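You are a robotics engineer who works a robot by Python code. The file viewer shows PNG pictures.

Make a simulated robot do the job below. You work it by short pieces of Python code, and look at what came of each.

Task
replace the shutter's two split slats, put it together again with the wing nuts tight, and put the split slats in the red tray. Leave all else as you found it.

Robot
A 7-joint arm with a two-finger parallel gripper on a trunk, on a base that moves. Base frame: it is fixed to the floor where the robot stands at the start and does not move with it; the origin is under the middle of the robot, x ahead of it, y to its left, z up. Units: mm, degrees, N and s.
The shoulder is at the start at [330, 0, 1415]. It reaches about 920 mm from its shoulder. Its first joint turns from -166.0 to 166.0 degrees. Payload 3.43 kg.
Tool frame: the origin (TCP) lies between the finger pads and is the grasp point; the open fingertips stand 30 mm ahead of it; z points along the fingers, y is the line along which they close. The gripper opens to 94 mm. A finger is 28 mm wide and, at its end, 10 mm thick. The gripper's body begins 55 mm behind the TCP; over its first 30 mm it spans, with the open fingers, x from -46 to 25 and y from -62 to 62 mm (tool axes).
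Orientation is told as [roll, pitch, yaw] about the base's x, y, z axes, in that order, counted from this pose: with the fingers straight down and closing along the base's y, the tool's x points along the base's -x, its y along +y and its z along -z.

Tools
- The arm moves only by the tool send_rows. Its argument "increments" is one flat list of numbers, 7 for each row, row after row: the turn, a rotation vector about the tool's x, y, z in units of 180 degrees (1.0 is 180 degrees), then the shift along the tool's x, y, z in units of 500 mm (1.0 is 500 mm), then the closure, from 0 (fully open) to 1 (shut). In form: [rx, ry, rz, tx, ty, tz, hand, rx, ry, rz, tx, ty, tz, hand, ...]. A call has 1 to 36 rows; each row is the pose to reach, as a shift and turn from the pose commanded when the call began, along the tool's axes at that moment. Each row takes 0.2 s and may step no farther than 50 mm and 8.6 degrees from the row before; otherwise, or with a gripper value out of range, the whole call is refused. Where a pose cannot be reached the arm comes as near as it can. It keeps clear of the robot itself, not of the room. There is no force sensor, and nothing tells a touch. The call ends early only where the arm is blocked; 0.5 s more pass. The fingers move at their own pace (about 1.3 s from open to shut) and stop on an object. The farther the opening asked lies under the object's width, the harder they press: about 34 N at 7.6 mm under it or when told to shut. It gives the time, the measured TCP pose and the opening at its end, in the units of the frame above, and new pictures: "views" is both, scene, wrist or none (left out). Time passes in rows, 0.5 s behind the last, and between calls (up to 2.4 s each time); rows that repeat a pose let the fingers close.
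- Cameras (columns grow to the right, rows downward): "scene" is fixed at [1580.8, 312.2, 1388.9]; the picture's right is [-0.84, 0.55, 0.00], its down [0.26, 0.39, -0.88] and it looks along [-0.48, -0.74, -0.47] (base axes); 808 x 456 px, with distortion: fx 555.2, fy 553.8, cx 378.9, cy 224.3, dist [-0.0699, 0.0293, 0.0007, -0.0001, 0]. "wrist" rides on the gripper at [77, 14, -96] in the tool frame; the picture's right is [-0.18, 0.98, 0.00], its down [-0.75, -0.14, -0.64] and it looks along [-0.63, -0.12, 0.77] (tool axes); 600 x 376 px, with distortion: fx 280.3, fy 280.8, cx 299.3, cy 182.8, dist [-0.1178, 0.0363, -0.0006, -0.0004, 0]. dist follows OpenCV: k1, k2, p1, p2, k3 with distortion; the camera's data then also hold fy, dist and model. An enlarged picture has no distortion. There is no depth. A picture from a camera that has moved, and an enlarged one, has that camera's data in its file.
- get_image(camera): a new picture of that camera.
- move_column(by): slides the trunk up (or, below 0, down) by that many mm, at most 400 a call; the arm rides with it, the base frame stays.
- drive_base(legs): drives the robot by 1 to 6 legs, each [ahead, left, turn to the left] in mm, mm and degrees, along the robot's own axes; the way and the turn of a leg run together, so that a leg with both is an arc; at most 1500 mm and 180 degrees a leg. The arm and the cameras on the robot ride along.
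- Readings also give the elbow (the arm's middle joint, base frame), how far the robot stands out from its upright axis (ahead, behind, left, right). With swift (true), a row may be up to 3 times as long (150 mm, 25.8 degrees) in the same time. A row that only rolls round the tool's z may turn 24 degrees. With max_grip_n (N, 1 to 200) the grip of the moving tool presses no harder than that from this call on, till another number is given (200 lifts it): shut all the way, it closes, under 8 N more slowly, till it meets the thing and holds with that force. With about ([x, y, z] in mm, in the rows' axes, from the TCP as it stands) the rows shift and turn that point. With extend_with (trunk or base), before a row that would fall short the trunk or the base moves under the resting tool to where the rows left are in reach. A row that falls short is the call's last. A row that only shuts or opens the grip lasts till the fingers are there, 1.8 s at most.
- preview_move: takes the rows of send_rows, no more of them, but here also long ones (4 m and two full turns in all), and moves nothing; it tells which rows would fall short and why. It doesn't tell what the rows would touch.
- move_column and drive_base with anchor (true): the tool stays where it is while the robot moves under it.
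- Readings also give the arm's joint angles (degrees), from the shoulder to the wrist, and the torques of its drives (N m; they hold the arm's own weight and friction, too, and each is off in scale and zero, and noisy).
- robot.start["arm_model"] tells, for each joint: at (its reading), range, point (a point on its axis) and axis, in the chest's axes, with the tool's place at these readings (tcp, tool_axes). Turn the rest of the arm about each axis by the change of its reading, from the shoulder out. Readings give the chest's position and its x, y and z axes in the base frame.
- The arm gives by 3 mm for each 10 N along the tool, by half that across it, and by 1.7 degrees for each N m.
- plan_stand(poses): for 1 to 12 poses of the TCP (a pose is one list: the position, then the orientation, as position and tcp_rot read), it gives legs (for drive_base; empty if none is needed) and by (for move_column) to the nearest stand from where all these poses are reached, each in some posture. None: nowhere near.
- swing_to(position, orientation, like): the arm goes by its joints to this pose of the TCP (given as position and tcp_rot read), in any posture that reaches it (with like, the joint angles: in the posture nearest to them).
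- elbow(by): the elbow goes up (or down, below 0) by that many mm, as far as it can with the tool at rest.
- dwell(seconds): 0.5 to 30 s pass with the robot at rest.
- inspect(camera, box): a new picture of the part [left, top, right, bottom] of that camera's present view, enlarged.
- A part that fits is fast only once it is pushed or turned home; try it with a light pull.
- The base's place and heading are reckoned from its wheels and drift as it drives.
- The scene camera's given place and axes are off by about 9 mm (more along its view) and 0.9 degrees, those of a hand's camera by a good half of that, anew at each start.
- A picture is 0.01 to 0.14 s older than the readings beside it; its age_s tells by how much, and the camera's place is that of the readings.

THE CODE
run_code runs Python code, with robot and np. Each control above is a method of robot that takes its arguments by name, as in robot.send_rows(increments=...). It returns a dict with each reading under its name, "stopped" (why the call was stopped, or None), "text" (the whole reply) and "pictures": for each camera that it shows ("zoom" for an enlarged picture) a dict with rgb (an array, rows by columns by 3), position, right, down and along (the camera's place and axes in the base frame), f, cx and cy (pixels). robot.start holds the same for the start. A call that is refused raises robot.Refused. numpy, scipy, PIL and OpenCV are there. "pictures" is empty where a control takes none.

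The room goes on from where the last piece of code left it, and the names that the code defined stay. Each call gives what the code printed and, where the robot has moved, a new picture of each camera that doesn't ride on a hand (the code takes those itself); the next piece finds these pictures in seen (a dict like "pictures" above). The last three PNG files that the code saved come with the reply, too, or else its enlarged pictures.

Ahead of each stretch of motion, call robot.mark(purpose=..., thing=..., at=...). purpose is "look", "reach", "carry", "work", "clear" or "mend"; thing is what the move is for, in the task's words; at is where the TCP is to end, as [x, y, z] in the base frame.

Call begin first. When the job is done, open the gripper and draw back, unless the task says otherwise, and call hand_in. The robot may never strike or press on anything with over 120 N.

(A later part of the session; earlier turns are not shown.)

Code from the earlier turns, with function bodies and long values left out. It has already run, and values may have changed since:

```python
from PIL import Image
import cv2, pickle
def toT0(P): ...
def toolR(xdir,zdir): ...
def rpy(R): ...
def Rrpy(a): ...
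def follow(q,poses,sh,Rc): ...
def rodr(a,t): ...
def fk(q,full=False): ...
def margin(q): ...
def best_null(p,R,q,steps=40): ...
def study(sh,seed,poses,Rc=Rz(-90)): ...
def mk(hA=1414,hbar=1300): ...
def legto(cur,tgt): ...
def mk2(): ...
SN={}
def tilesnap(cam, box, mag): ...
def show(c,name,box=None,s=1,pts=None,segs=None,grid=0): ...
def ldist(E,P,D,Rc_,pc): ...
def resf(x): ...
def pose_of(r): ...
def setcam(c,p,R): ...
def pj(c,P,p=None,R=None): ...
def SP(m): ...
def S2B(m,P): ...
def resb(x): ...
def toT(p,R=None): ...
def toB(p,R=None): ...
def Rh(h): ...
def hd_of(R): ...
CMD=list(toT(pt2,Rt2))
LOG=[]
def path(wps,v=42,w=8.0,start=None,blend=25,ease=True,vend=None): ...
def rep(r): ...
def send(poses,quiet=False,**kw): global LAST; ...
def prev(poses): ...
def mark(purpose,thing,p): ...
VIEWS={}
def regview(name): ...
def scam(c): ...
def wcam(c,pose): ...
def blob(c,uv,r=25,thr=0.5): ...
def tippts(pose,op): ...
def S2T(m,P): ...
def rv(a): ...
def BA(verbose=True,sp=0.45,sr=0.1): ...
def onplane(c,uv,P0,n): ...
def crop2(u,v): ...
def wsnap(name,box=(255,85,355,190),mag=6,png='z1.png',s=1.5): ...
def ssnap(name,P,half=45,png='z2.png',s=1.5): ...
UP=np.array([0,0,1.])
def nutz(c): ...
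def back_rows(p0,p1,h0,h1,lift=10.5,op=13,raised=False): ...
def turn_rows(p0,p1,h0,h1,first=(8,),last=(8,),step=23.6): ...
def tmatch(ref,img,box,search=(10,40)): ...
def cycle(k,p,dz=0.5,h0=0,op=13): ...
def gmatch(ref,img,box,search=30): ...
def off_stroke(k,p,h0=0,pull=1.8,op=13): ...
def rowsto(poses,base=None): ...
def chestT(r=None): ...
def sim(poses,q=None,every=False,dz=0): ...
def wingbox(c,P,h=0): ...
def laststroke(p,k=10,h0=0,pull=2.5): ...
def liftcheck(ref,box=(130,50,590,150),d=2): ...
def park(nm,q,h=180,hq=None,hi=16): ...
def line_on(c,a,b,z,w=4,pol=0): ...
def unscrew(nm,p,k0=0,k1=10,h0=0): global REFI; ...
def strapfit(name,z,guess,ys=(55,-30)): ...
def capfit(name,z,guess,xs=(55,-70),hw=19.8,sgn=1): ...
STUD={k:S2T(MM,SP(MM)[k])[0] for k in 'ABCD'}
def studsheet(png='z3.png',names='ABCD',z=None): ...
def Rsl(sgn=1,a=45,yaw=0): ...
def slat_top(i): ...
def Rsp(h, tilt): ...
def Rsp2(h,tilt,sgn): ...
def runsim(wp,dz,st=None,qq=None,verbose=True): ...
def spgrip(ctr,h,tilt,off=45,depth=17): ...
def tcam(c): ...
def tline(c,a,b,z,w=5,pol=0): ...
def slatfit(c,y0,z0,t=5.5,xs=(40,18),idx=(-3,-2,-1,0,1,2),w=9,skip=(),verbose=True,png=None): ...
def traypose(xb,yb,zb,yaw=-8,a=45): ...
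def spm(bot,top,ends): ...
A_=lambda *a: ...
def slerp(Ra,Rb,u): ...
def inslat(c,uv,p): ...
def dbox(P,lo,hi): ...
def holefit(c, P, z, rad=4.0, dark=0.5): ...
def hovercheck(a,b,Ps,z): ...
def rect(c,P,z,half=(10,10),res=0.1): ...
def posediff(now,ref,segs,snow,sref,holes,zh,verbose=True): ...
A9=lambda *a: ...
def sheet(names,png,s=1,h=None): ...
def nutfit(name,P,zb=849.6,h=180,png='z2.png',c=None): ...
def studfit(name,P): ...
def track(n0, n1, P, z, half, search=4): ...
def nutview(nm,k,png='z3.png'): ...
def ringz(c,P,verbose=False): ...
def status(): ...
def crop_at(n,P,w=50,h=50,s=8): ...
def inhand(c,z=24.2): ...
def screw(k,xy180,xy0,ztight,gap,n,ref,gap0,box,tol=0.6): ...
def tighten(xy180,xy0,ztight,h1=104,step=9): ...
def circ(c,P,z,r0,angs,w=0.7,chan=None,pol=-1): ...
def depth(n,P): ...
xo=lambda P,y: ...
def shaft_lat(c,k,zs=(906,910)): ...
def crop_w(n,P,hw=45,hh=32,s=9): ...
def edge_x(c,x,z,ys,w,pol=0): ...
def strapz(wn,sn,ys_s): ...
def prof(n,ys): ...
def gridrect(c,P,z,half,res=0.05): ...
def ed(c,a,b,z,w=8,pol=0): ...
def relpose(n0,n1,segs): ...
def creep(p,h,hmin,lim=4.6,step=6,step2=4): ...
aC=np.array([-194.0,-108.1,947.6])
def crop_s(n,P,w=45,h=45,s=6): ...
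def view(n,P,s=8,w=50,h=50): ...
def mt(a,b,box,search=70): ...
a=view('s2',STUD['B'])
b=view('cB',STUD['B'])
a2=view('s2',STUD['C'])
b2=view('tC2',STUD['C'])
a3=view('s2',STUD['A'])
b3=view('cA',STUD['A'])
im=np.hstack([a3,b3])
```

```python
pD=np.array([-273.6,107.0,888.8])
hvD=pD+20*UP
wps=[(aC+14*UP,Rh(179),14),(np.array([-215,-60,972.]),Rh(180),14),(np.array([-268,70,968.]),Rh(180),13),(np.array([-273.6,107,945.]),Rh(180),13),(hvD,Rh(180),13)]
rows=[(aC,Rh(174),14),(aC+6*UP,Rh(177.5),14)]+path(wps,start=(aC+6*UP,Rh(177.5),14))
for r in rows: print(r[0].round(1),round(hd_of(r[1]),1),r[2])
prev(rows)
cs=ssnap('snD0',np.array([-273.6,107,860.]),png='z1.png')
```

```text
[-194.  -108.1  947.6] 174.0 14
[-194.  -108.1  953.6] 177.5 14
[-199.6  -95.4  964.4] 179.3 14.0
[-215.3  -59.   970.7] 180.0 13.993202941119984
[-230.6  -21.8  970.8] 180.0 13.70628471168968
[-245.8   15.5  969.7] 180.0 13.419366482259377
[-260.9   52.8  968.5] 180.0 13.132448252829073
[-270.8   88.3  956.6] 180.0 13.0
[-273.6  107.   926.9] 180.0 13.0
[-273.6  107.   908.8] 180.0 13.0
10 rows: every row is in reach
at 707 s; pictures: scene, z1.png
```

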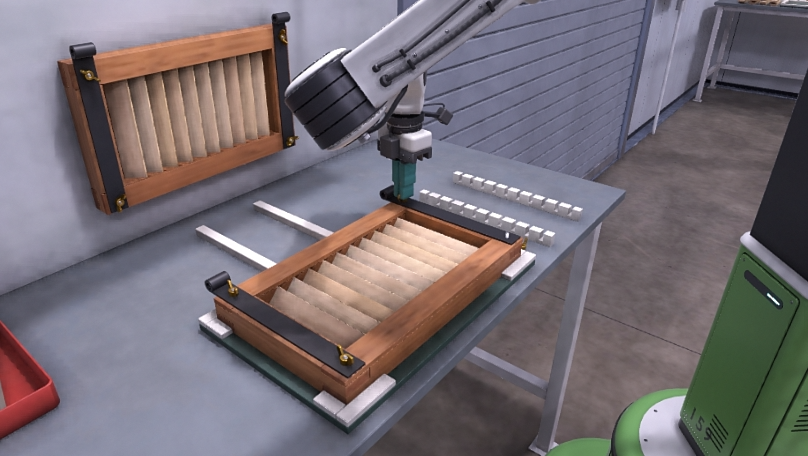

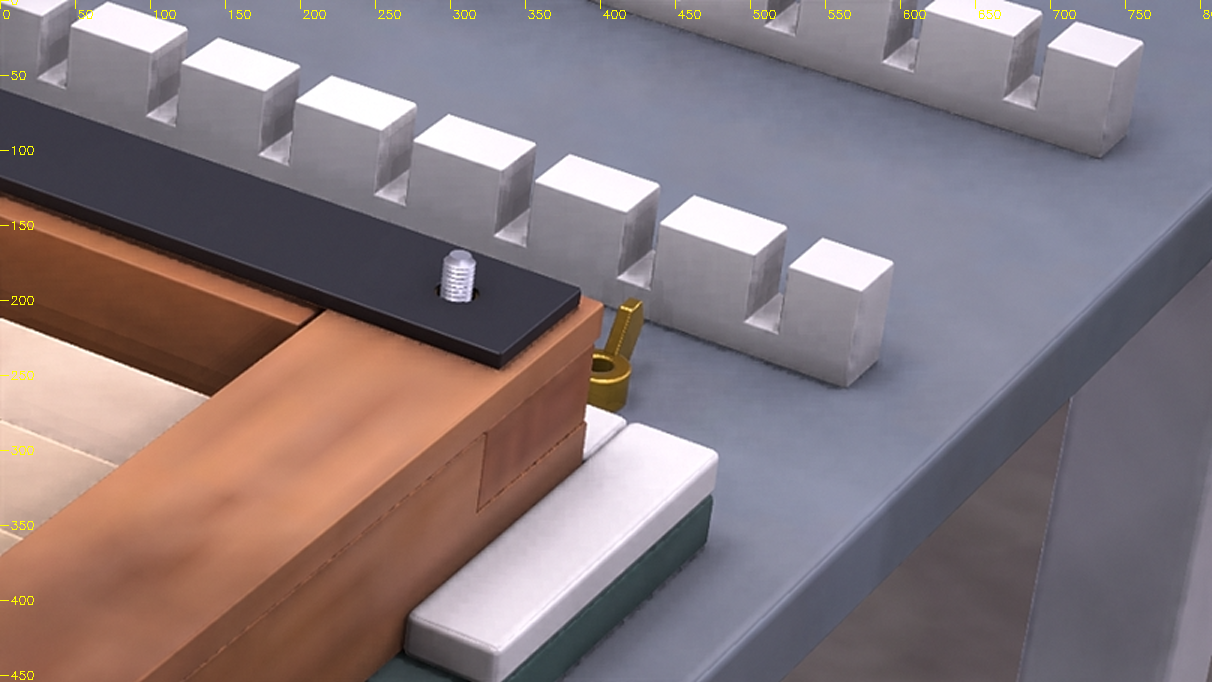

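```python
st=(aC+13*UP,Rh(178.5),14)
wps=[(np.array([-200,-90,970.]),Rh(180),14),(np.array([-268,70,968.]),Rh(180),13),(np.array([-273.6,107,945.]),Rh(180),13),(hvD,Rh(180),13)]
mark('clear','wing nut',st[0])
send([(aC,Rh(174),14),(aC+6*UP,Rh(177.5),14),st],quiet=True) if False else None
rows=[(aC,Rh(174),14),(aC+6*UP,Rh(177.5),14),st]+path(wps,start=st)
mark('reach','wing nut',pD)
send(rows)
wsnap('nD1',box=(240,30,360,160)); P,hh=nutfit('nD1',pD[:2])
nutview('cB2','B',png=None); nutview('cA2','A',png=None); nutview('cC2','C',png=None)
sheet([crop_s(n,STUD[k],w=50,h=50,s=4) for n,k in [('cB','B'),('cB2','B'),('tC2','C'),('cC2','C')]],'z3.png',1)
```

```text
t 710.1 cmd [-273.6  107.   908.8] h 180.0 err [-2.5  1.2  3. ] [ 0.2 -0.2 -0.1] open 13.5 q [-19.3, 37.9, 132.5, 126.3, -27.3, -97.8, -171.9] tq [-0.06, 4.68, -3.39, 5.44, -1.11, 0.04, 0.05] el [  57.  105. 1107.] chest z 1414.6 
nD1 ring [-270.77  106.66] 6.32 hole [-271.28  106.66] 3.22 wings [-0.74 -0.13] h 178.7
at 710 s; pictures: scene, z1.png, z2.png, z3.png
```

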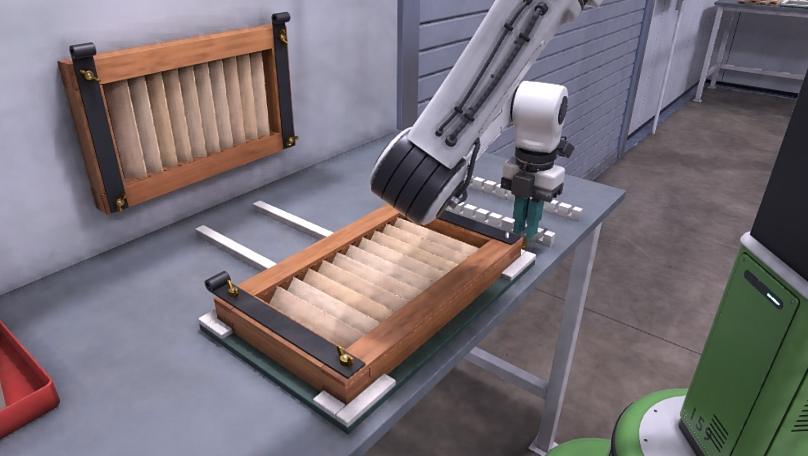

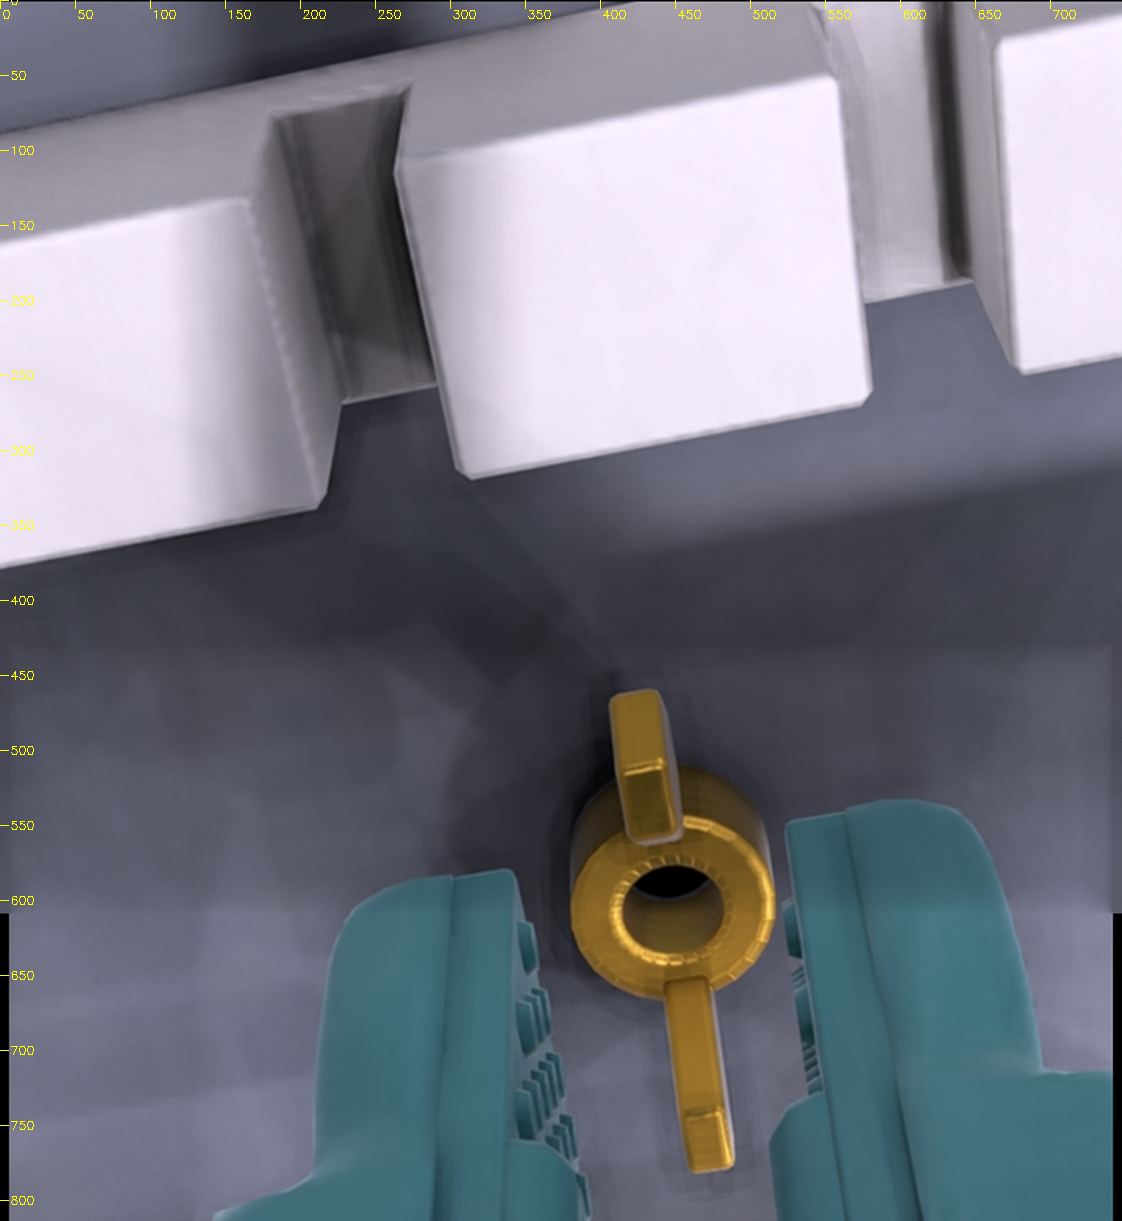

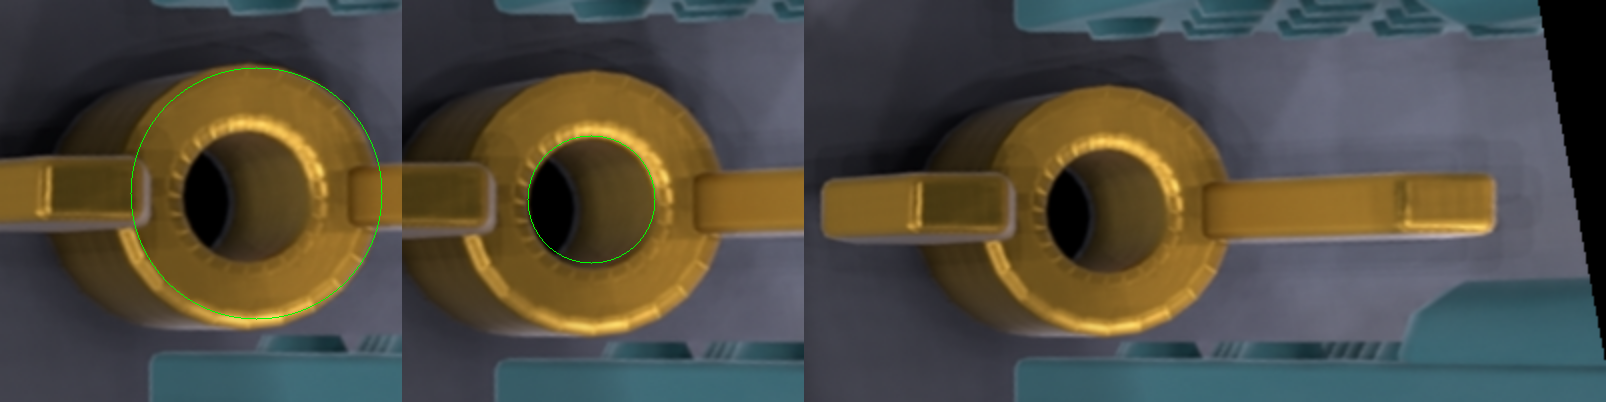

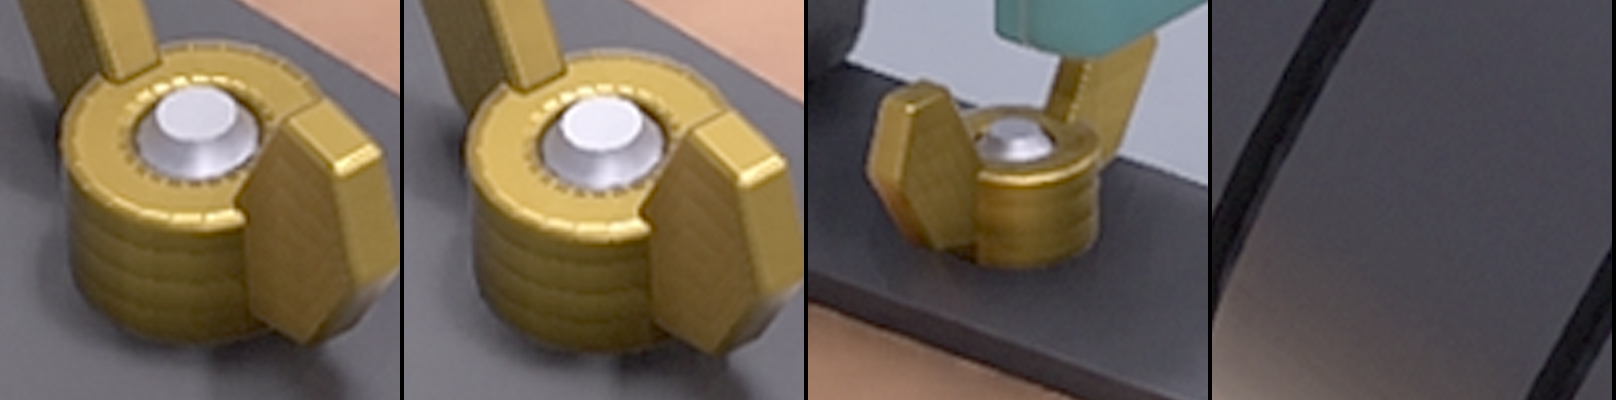

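```python
gD=np.array([-271.0,106.7,888.3])
mark('reach','wing nut',gD)
send([(gD+9*UP,Rh(179.3),13),(gD+2*UP,Rh(179.3),13),(gD,Rh(179.3),13)])
wsnap('nD2',box=(250,70,350,180)); P,hh=nutfit('nD2',gD[:2]); print(inhand(SN['nD2']))
cs=ssnap('snD2',np.array([-273.6,107,860.]),png='z3.png')
```

```text
t 711.1 cmd [-271.   106.7  888.3] h 179.3 err [-0.3 -0.6  2.7] [ 0.2 -0.1  0.1] open 13.5 q [-21.5, 38.0, 134.9, 123.5, -26.1, -94.4, -169.7] tq [0.74, 3.66, -2.9, 4.95, -0.91, -0.13, 0.05] el [  63.  113. 1102.] chest z 1414.2 
nD2 ring [-273.13  108.28] 6.5 hole [-273.19  108.28] 3.25 wings [-0.74 -0.04] h 178.5
11.0
at 711 s; pictures: scene, z1.png, z2.png, z3.png
```

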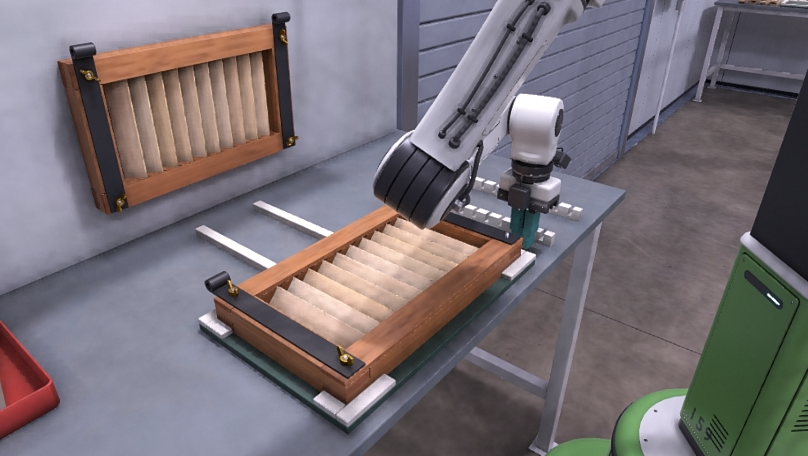

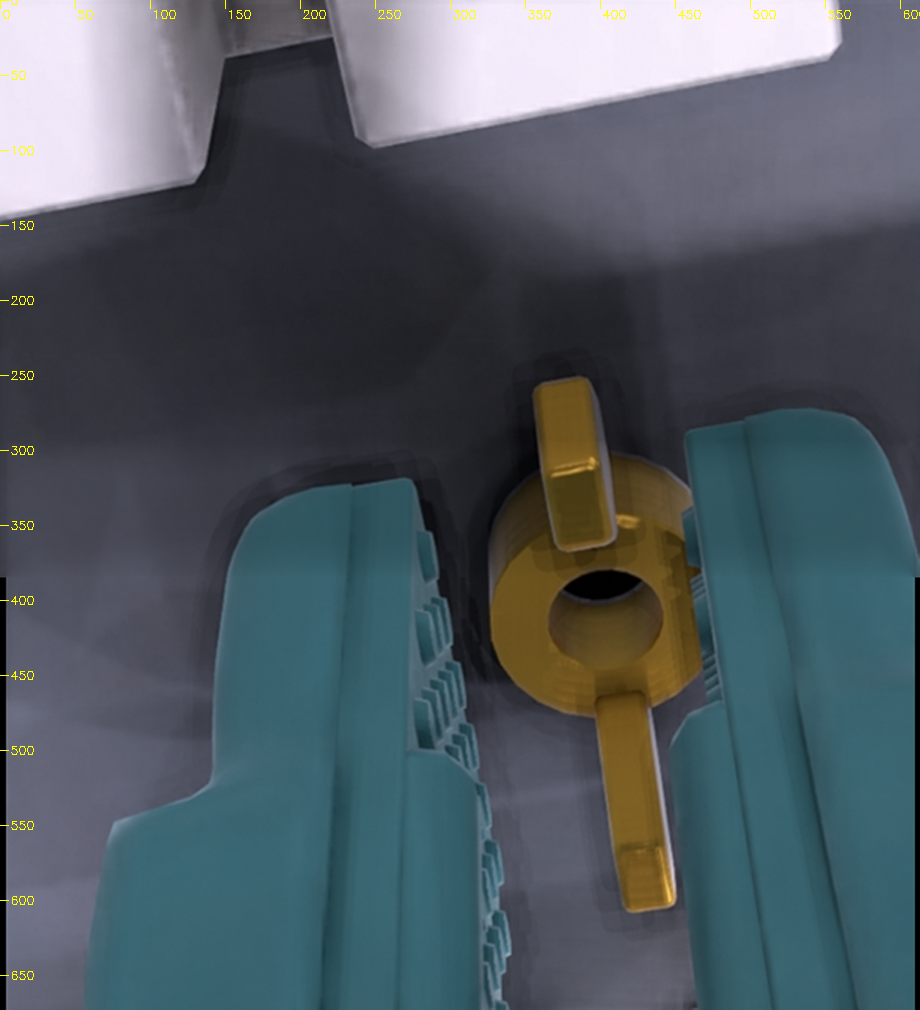

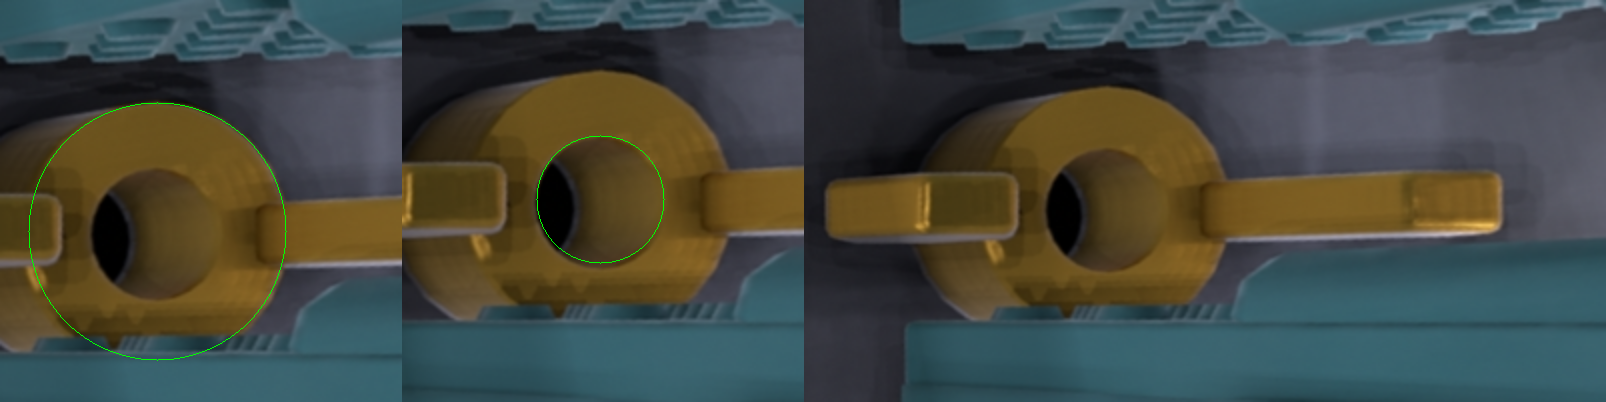

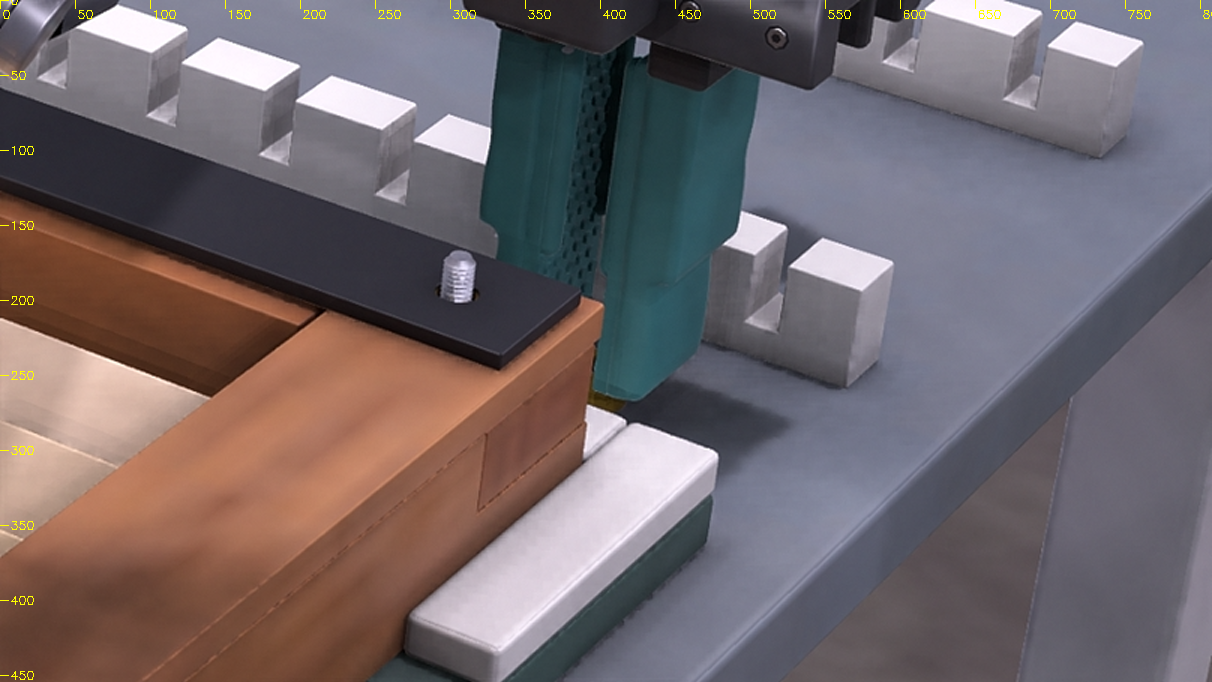

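```python
gD=np.array([-272.3,108.2,887.6])
mark('reach','wing nut',gD)
send([(gD,Rh(179),13),(gD,Rh(179),0)])
wsnap('nD3',png='z1.png'); print(inhand(SN['nD3']))
sheet(['nD3','nC5','nB3'],'z2.png',0.9)
for n in ['nC5','nC6','nC7','nB3','nB5','nA3','nA4']:
    print(n,SN[n]['rgb'].shape,inhand(SN[n]),VIEWS[n]['cmd'][0])
```

```text
t 712.0 cmd [-272.3  108.2  887.6] h 179.0 err [-0.7 -0.4  1.6] [ 0.1 -0.1 -0.1] open 2.2 q [-21.2, 37.8, 135.0, 123.4, -25.9, -94.3, -169.5] tq [0.26, 4.17, -2.9, 5.28, -1.06, -0.15, 0.07] el [  60.  113. 1105.] chest z 1414.3 
13.1
nC5 (804, 1061, 3) 14.2 [-194.8 -108.6  962. ]
nC6 (804, 1061, 3) 14.2 [-193.1 -107.   960.5]
nC7 (804, 1061, 3) 14.2 [-193.5 -106.8  952. ]
nB3 (828, 754, 3) 13.3 [227.471 110.265 964.5  ]
nB5 (828, 754, 3) 13.3 [202.4 111.2 961. ]
nA3 (828, 754, 3) 14.4 [ 227.9 -109.5  964.5]
nA4 (637, 486, 3) 14.4 [ 227.9 -109.5  964.5]
at 712 s; pictures: scene, z1.png
```

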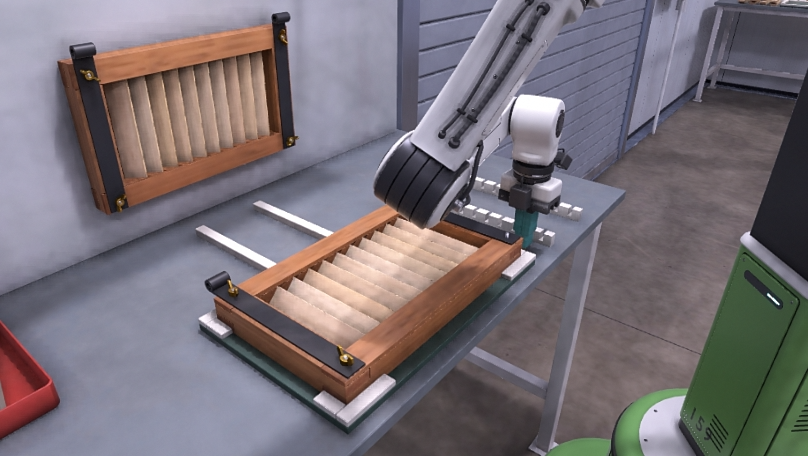

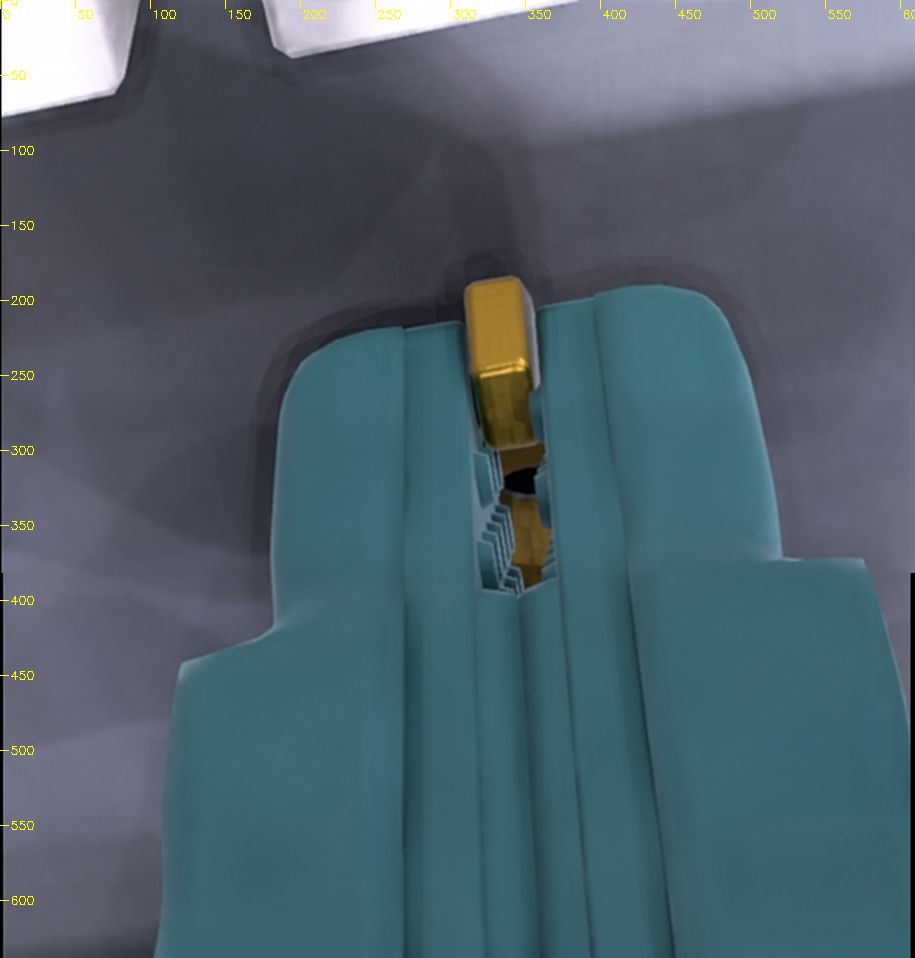

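```python
hv=np.array([-194.6,111.2,960.5])
wps=[(np.array([-271,108.2,955.]),Rh(179.5),0),(np.array([-240,109.5,970.]),Rh(180),0),(np.array([-200,111,966.]),Rh(180),0,30),(hv,Rh(180),0,15)]
rows=path(wps)
mark('carry','wing nut',np.r_[hv[:2],952])
send(rows)
wsnap('nD5',box=(225,40,385,175),png='z1.png',s=1.0); print(inhand(SN['nD5']))
cs=nutview('snD5','D',png='z3.png')
```

```text
t 714.1 cmd [-194.6  111.2  960.5] h 180.0 err [-0.7 -0.6  1.4] [0.2 0.1 0. ] open 2.4 q [-30.5, 50.6, 135.1, 139.5, -33.6, -97.2, -170.0] tq [-0.17, 6.85, -2.81, 4.08, -0.99, 0.1, 0.04] el [ 138.  123. 1156.] chest z 1411.9 
13.15
at 714 s; pictures: scene, z1.png, z3.png
```

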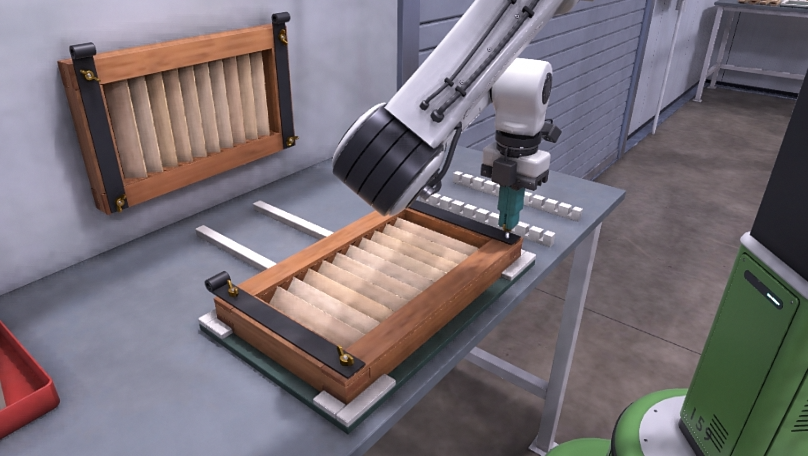

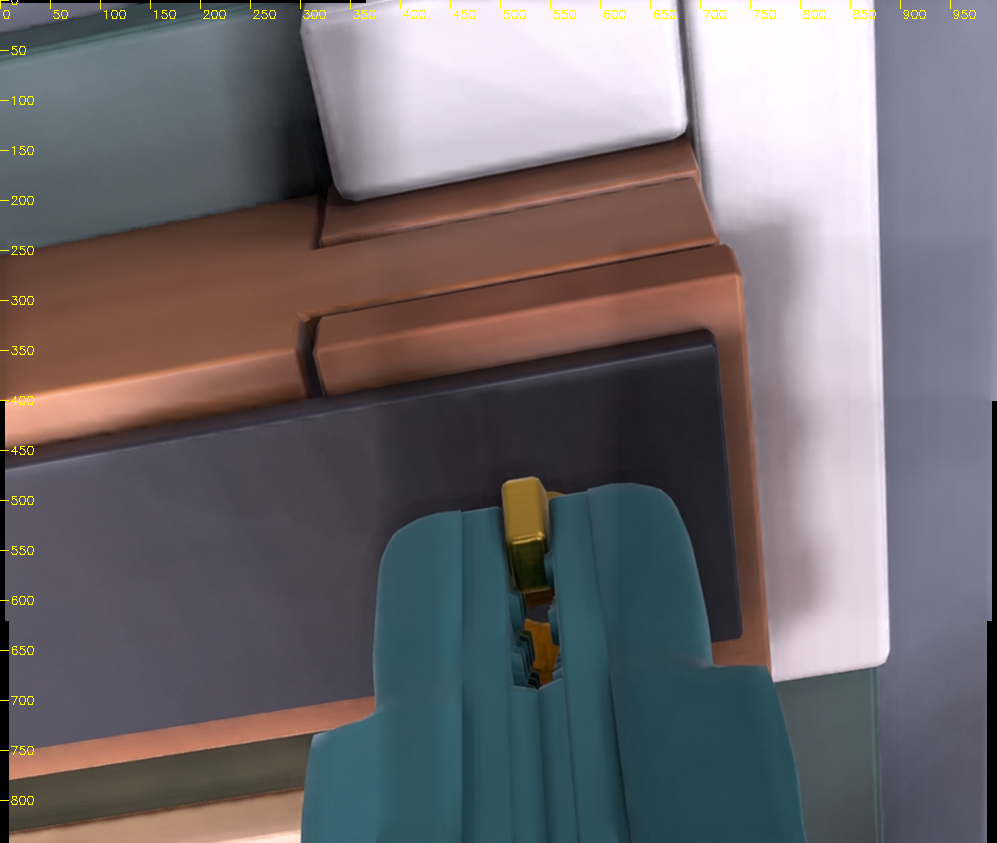

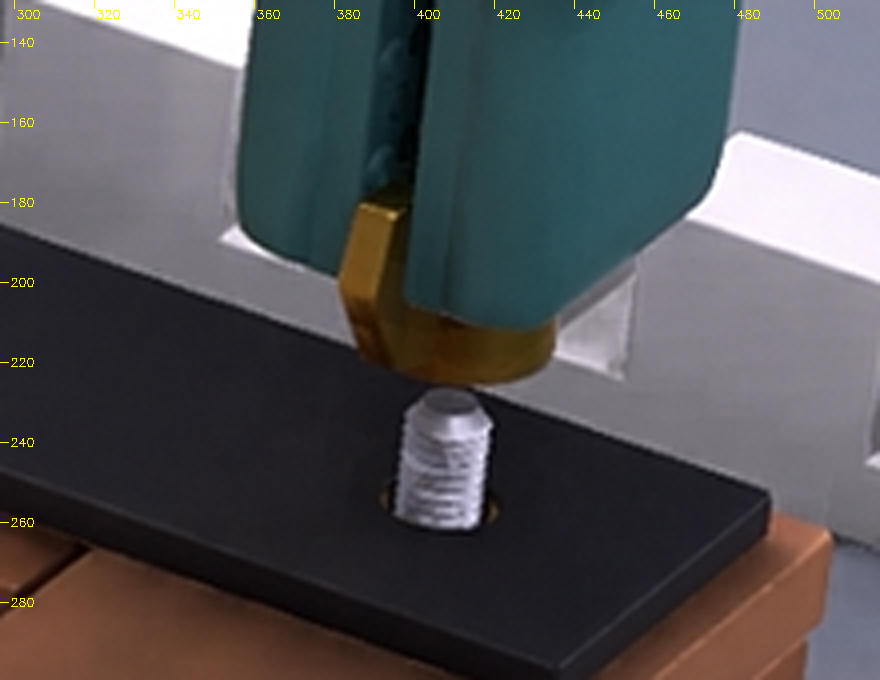

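```python
c=wcam(SN['nD5'],VIEWS['nD5']['cmd'])
Image.fromarray(gridrect(c,np.array([-200,112.]),907.4,half=(24,30),res=0.06)).save('z1.png')
c0=wcam(SN['D0'],VIEWS['D0']['cmd'])
Image.fromarray(gridrect(c0,np.array([-200,112.]),906.9,half=(24,30),res=0.06)).save('z2.png')
print(VIEWS['D0']['cmd'][0])
for k in 'D':
    c=scam(SN['snD5']); print(k,(pj(c,STUD[k]+[0,0,1])-pj(c,STUD[k])).round(2),(pj(c,STUD[k]+[1,0,0])-pj(c,STUD[k])).round(2),(pj(c,STUD[k]+[0,1,0])-pj(c,STUD[k])).round(2), pj(c,STUD[k]))
print(ringz(c,STUD['D'],True))
```

```text
[-194.6  110.3  962. ]
D [[ 0.37 -3.09]] [[-1.73  1.35]] [[3.19 1.1 ]] [[407.482 230.722]]
[921.65 921.7  921.7  921.7  921.65 921.65]
921.67
at 714 s; pictures: z1.png, z2.png
```

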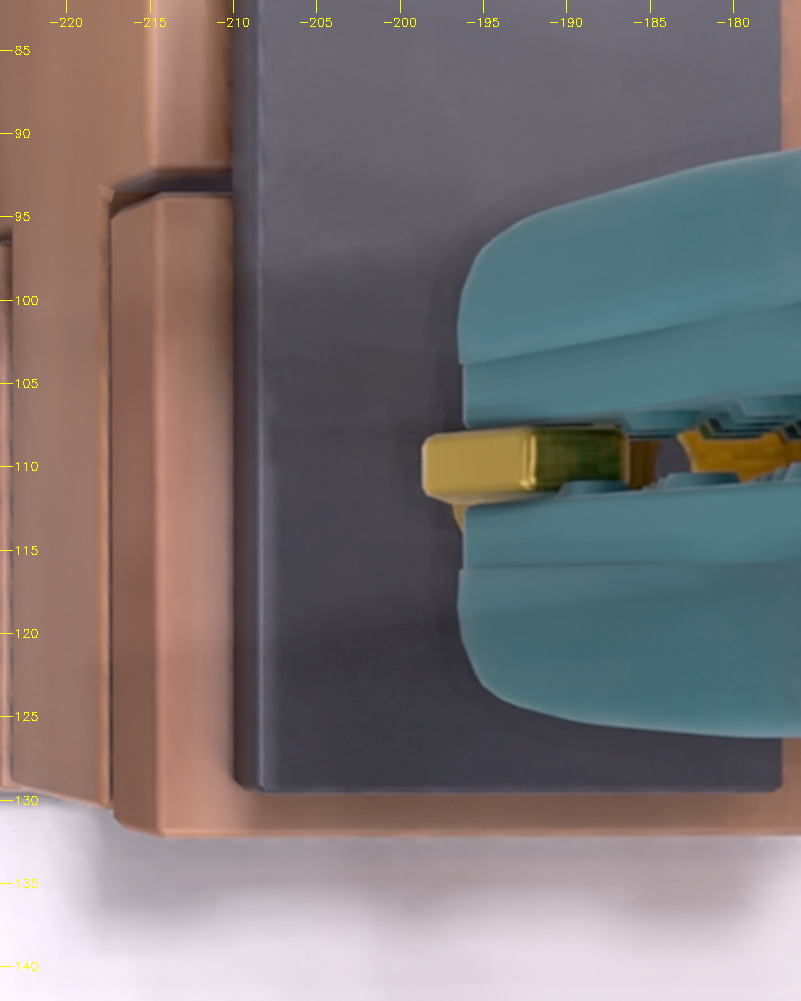

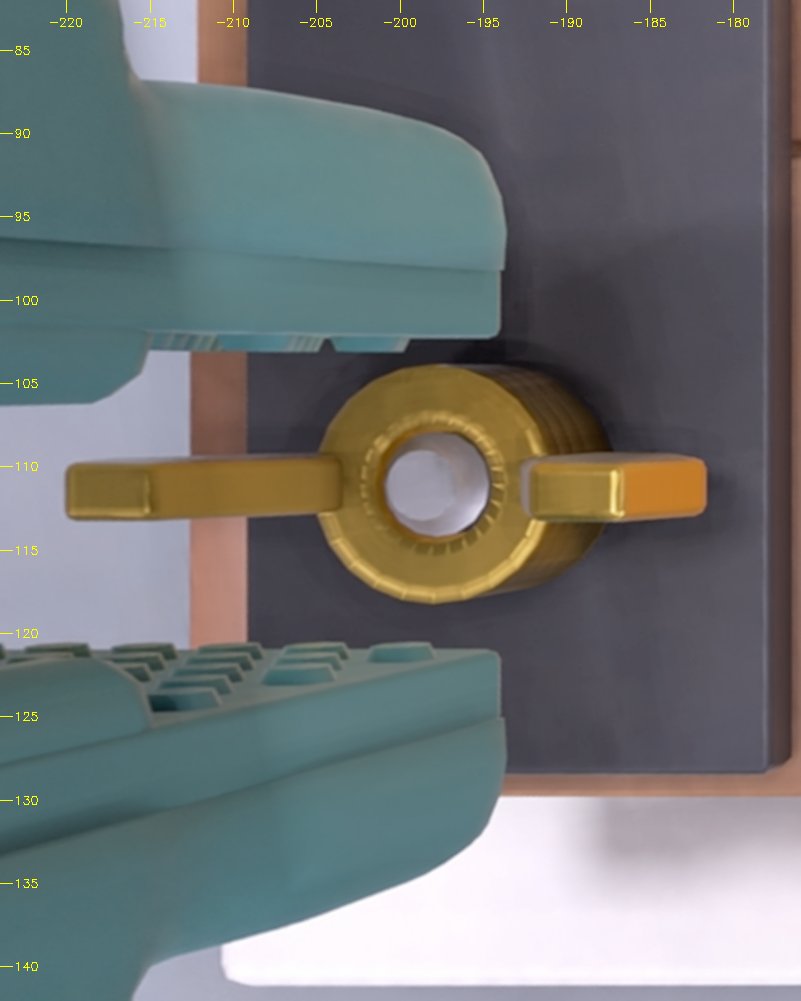

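```python
t=np.array([-193.5,111.8,951.8])
mark('carry','wing nut',t)
send([(np.r_[t[:2],958.5],Rh(180),0),(np.r_[t[:2],955.5],Rh(180),0),(np.r_[t[:2],953.3],Rh(180),0),(t,Rh(180),0)])
wsnap('nD6',png='z1.png'); print(inhand(SN['nD6']))
cs=nutview('snD6','D',png='z3.png'); print(ringz(cs,STUD['D'],True))
```

```text
t 715.1 cmd [-193.5  111.8  951.8] h 180.0 err [-0.9 -0.4  1.3] [ 0.2 -0.  -0.2] open 2.4 q [-34.3, 49.0, 136.9, 138.5, -31.6, -97.3, -166.5] tq [-0.07, 6.5, -3.16, 4.65, -0.88, 0.46, 0.17] el [ 137.  145. 1150.] chest z 1413.8 
13.15
[913.1  913.3  913.1  912.95 913.   913.25]
913.1
at 715 s; pictures: scene, z1.png, z3.png
```

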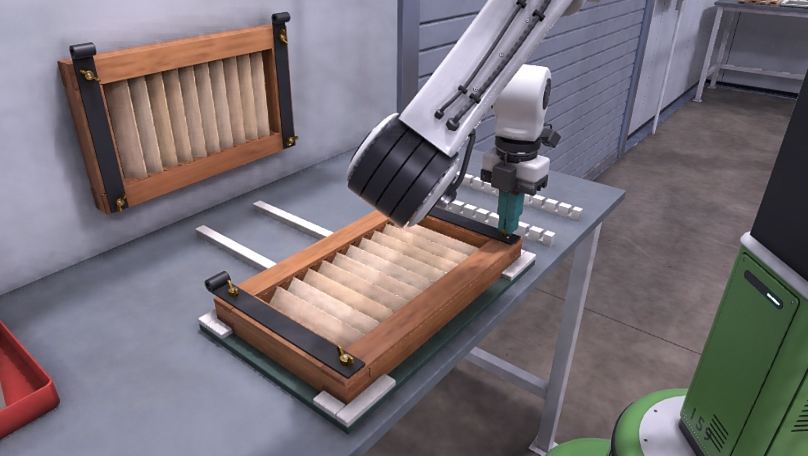

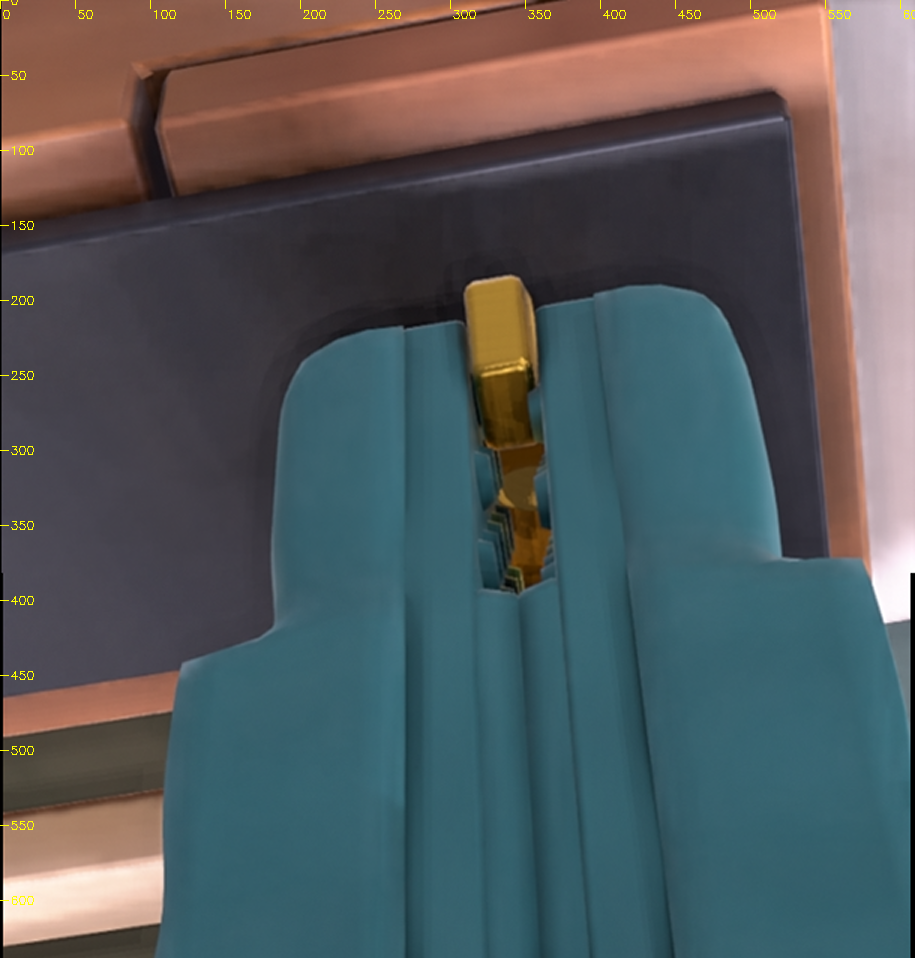

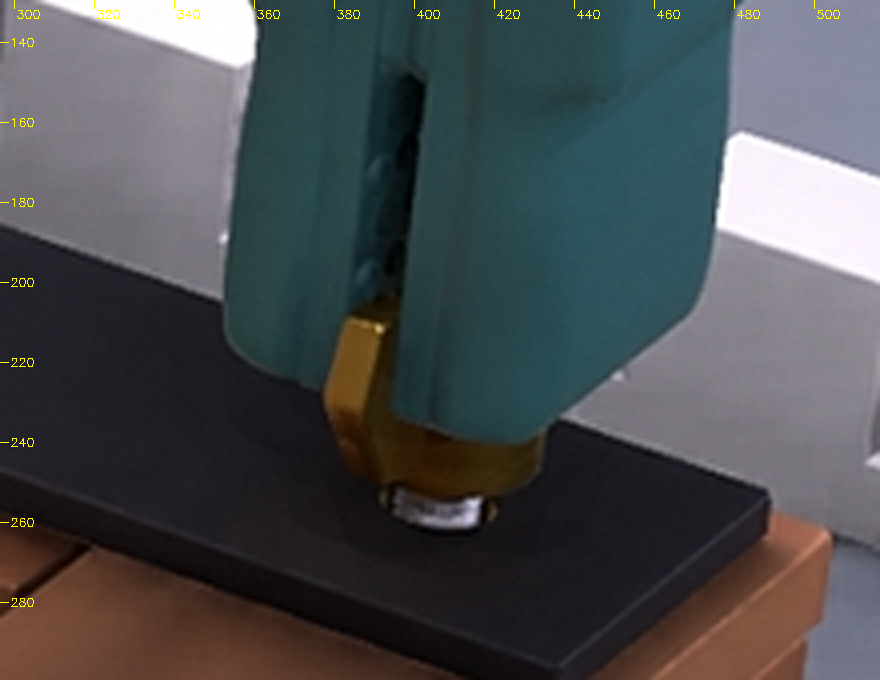

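```python
b=np.array([-193.8,110.9,950.9])
mark('work','wing nut',b)
rows=turn_rows(CMD[0]-0.4*UP,b,180,0,first=(4,8,14))
send(rows); status()
cs=nutview('snD7','D',png='z3.png'); print(ringz(cs,STUD['D'],True))
wsnap('wD7',png='z1.png'); print(inhand(SN['wD7']))
```

```text
t 717.8 cmd [-193.8  110.9  950.9] h 0.0 err [-1.6  0.3  2.8] [ 0.4 -0.3  0. ] open 2.4 q [31.1, 84.5, 145.6, 137.2, -40.5, -60.6, -52.9] tq [0.43, 13.31, -3.27, 1.69, -0.12, -0.03, 0.01] el [ -64. -132. 1345.] chest z 1410.3 
h cmd 0.0 lag 0.0 open 2.4 j7 0.01 err [-1.6  0.3  2.8] q7 -52.9
[912.55 912.8  912.65 912.7  912.75 912.75]
912.72
13.15
at 718 s; pictures: scene, z3.png, z1.png
```

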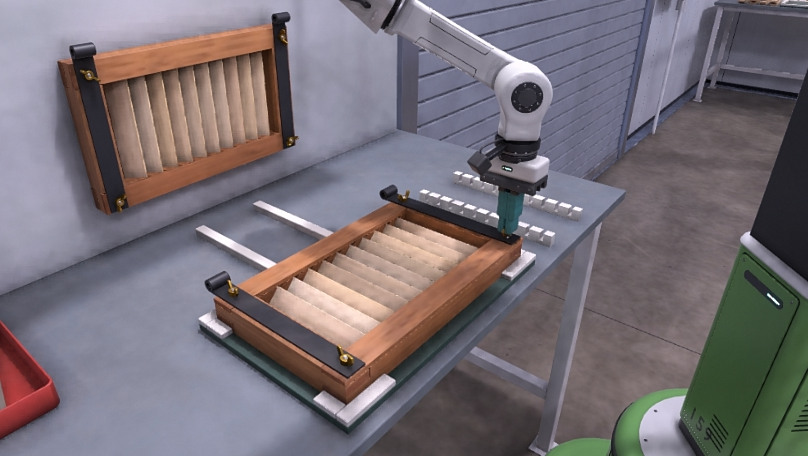

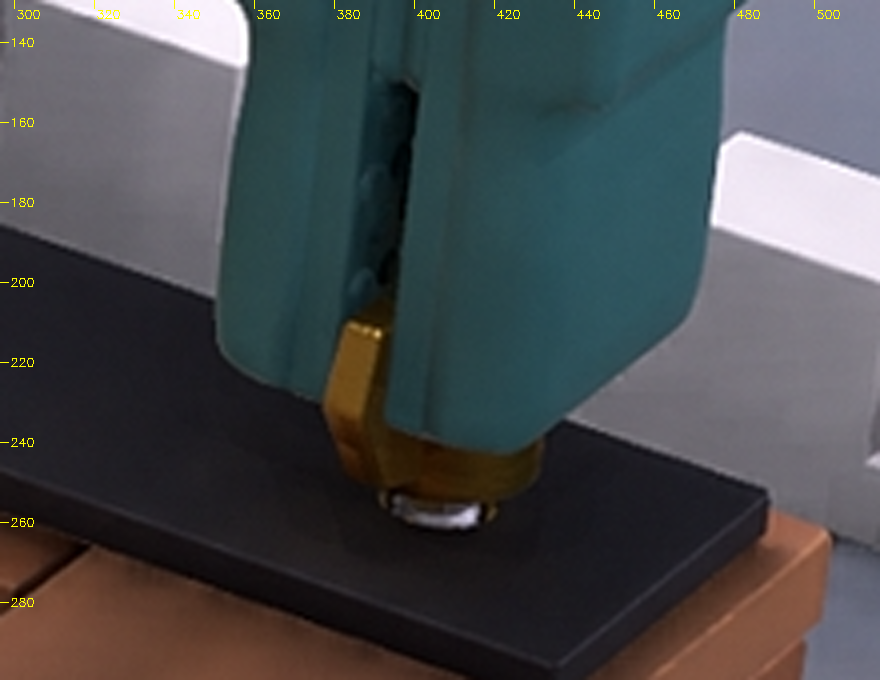

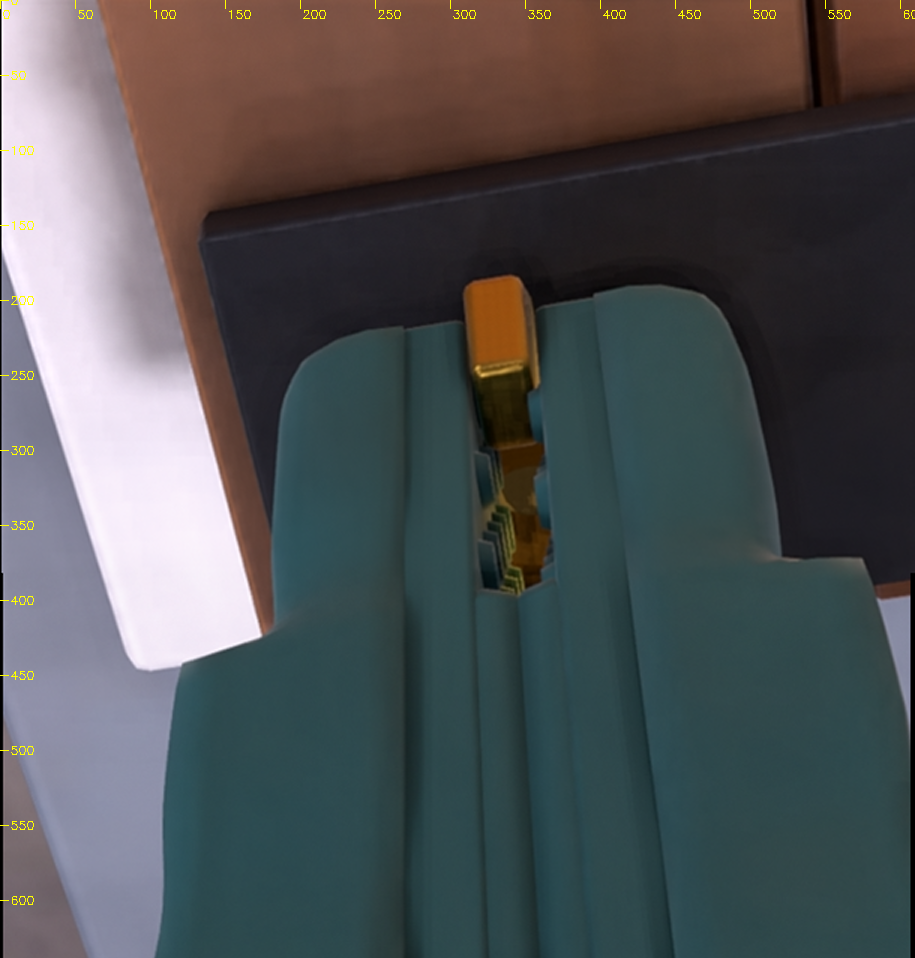

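```python
xyD180=np.array([-193.1,111.7]); xyD0=np.array([-194.2,110.9]); boxD=(375,204,394,246)
gapD=screw('D',xyD180,xyD0,947.5,5.0,2,'snD7',5.0,boxD)
print(ringz(scam(SN['u']),STUD['D'],True))
wsnap('wD8',png='z1.png'); print(inhand(SN['wD8']))
```

```text
gap 4.5 seen 4.60 (0.99) open 2.4 j7 0.14 err [-1.3 -0.   1.4] h -0.2
gap 4.0 seen 4.12 (0.98) open 2.4 j7 0.09 err [-1.3 -0.   1.8] h -0.4
[911.9  911.85 911.8  911.85 911.9  911.7 ]
911.85
13.75
at 730 s; pictures: scene, z3.png, z1.png
```

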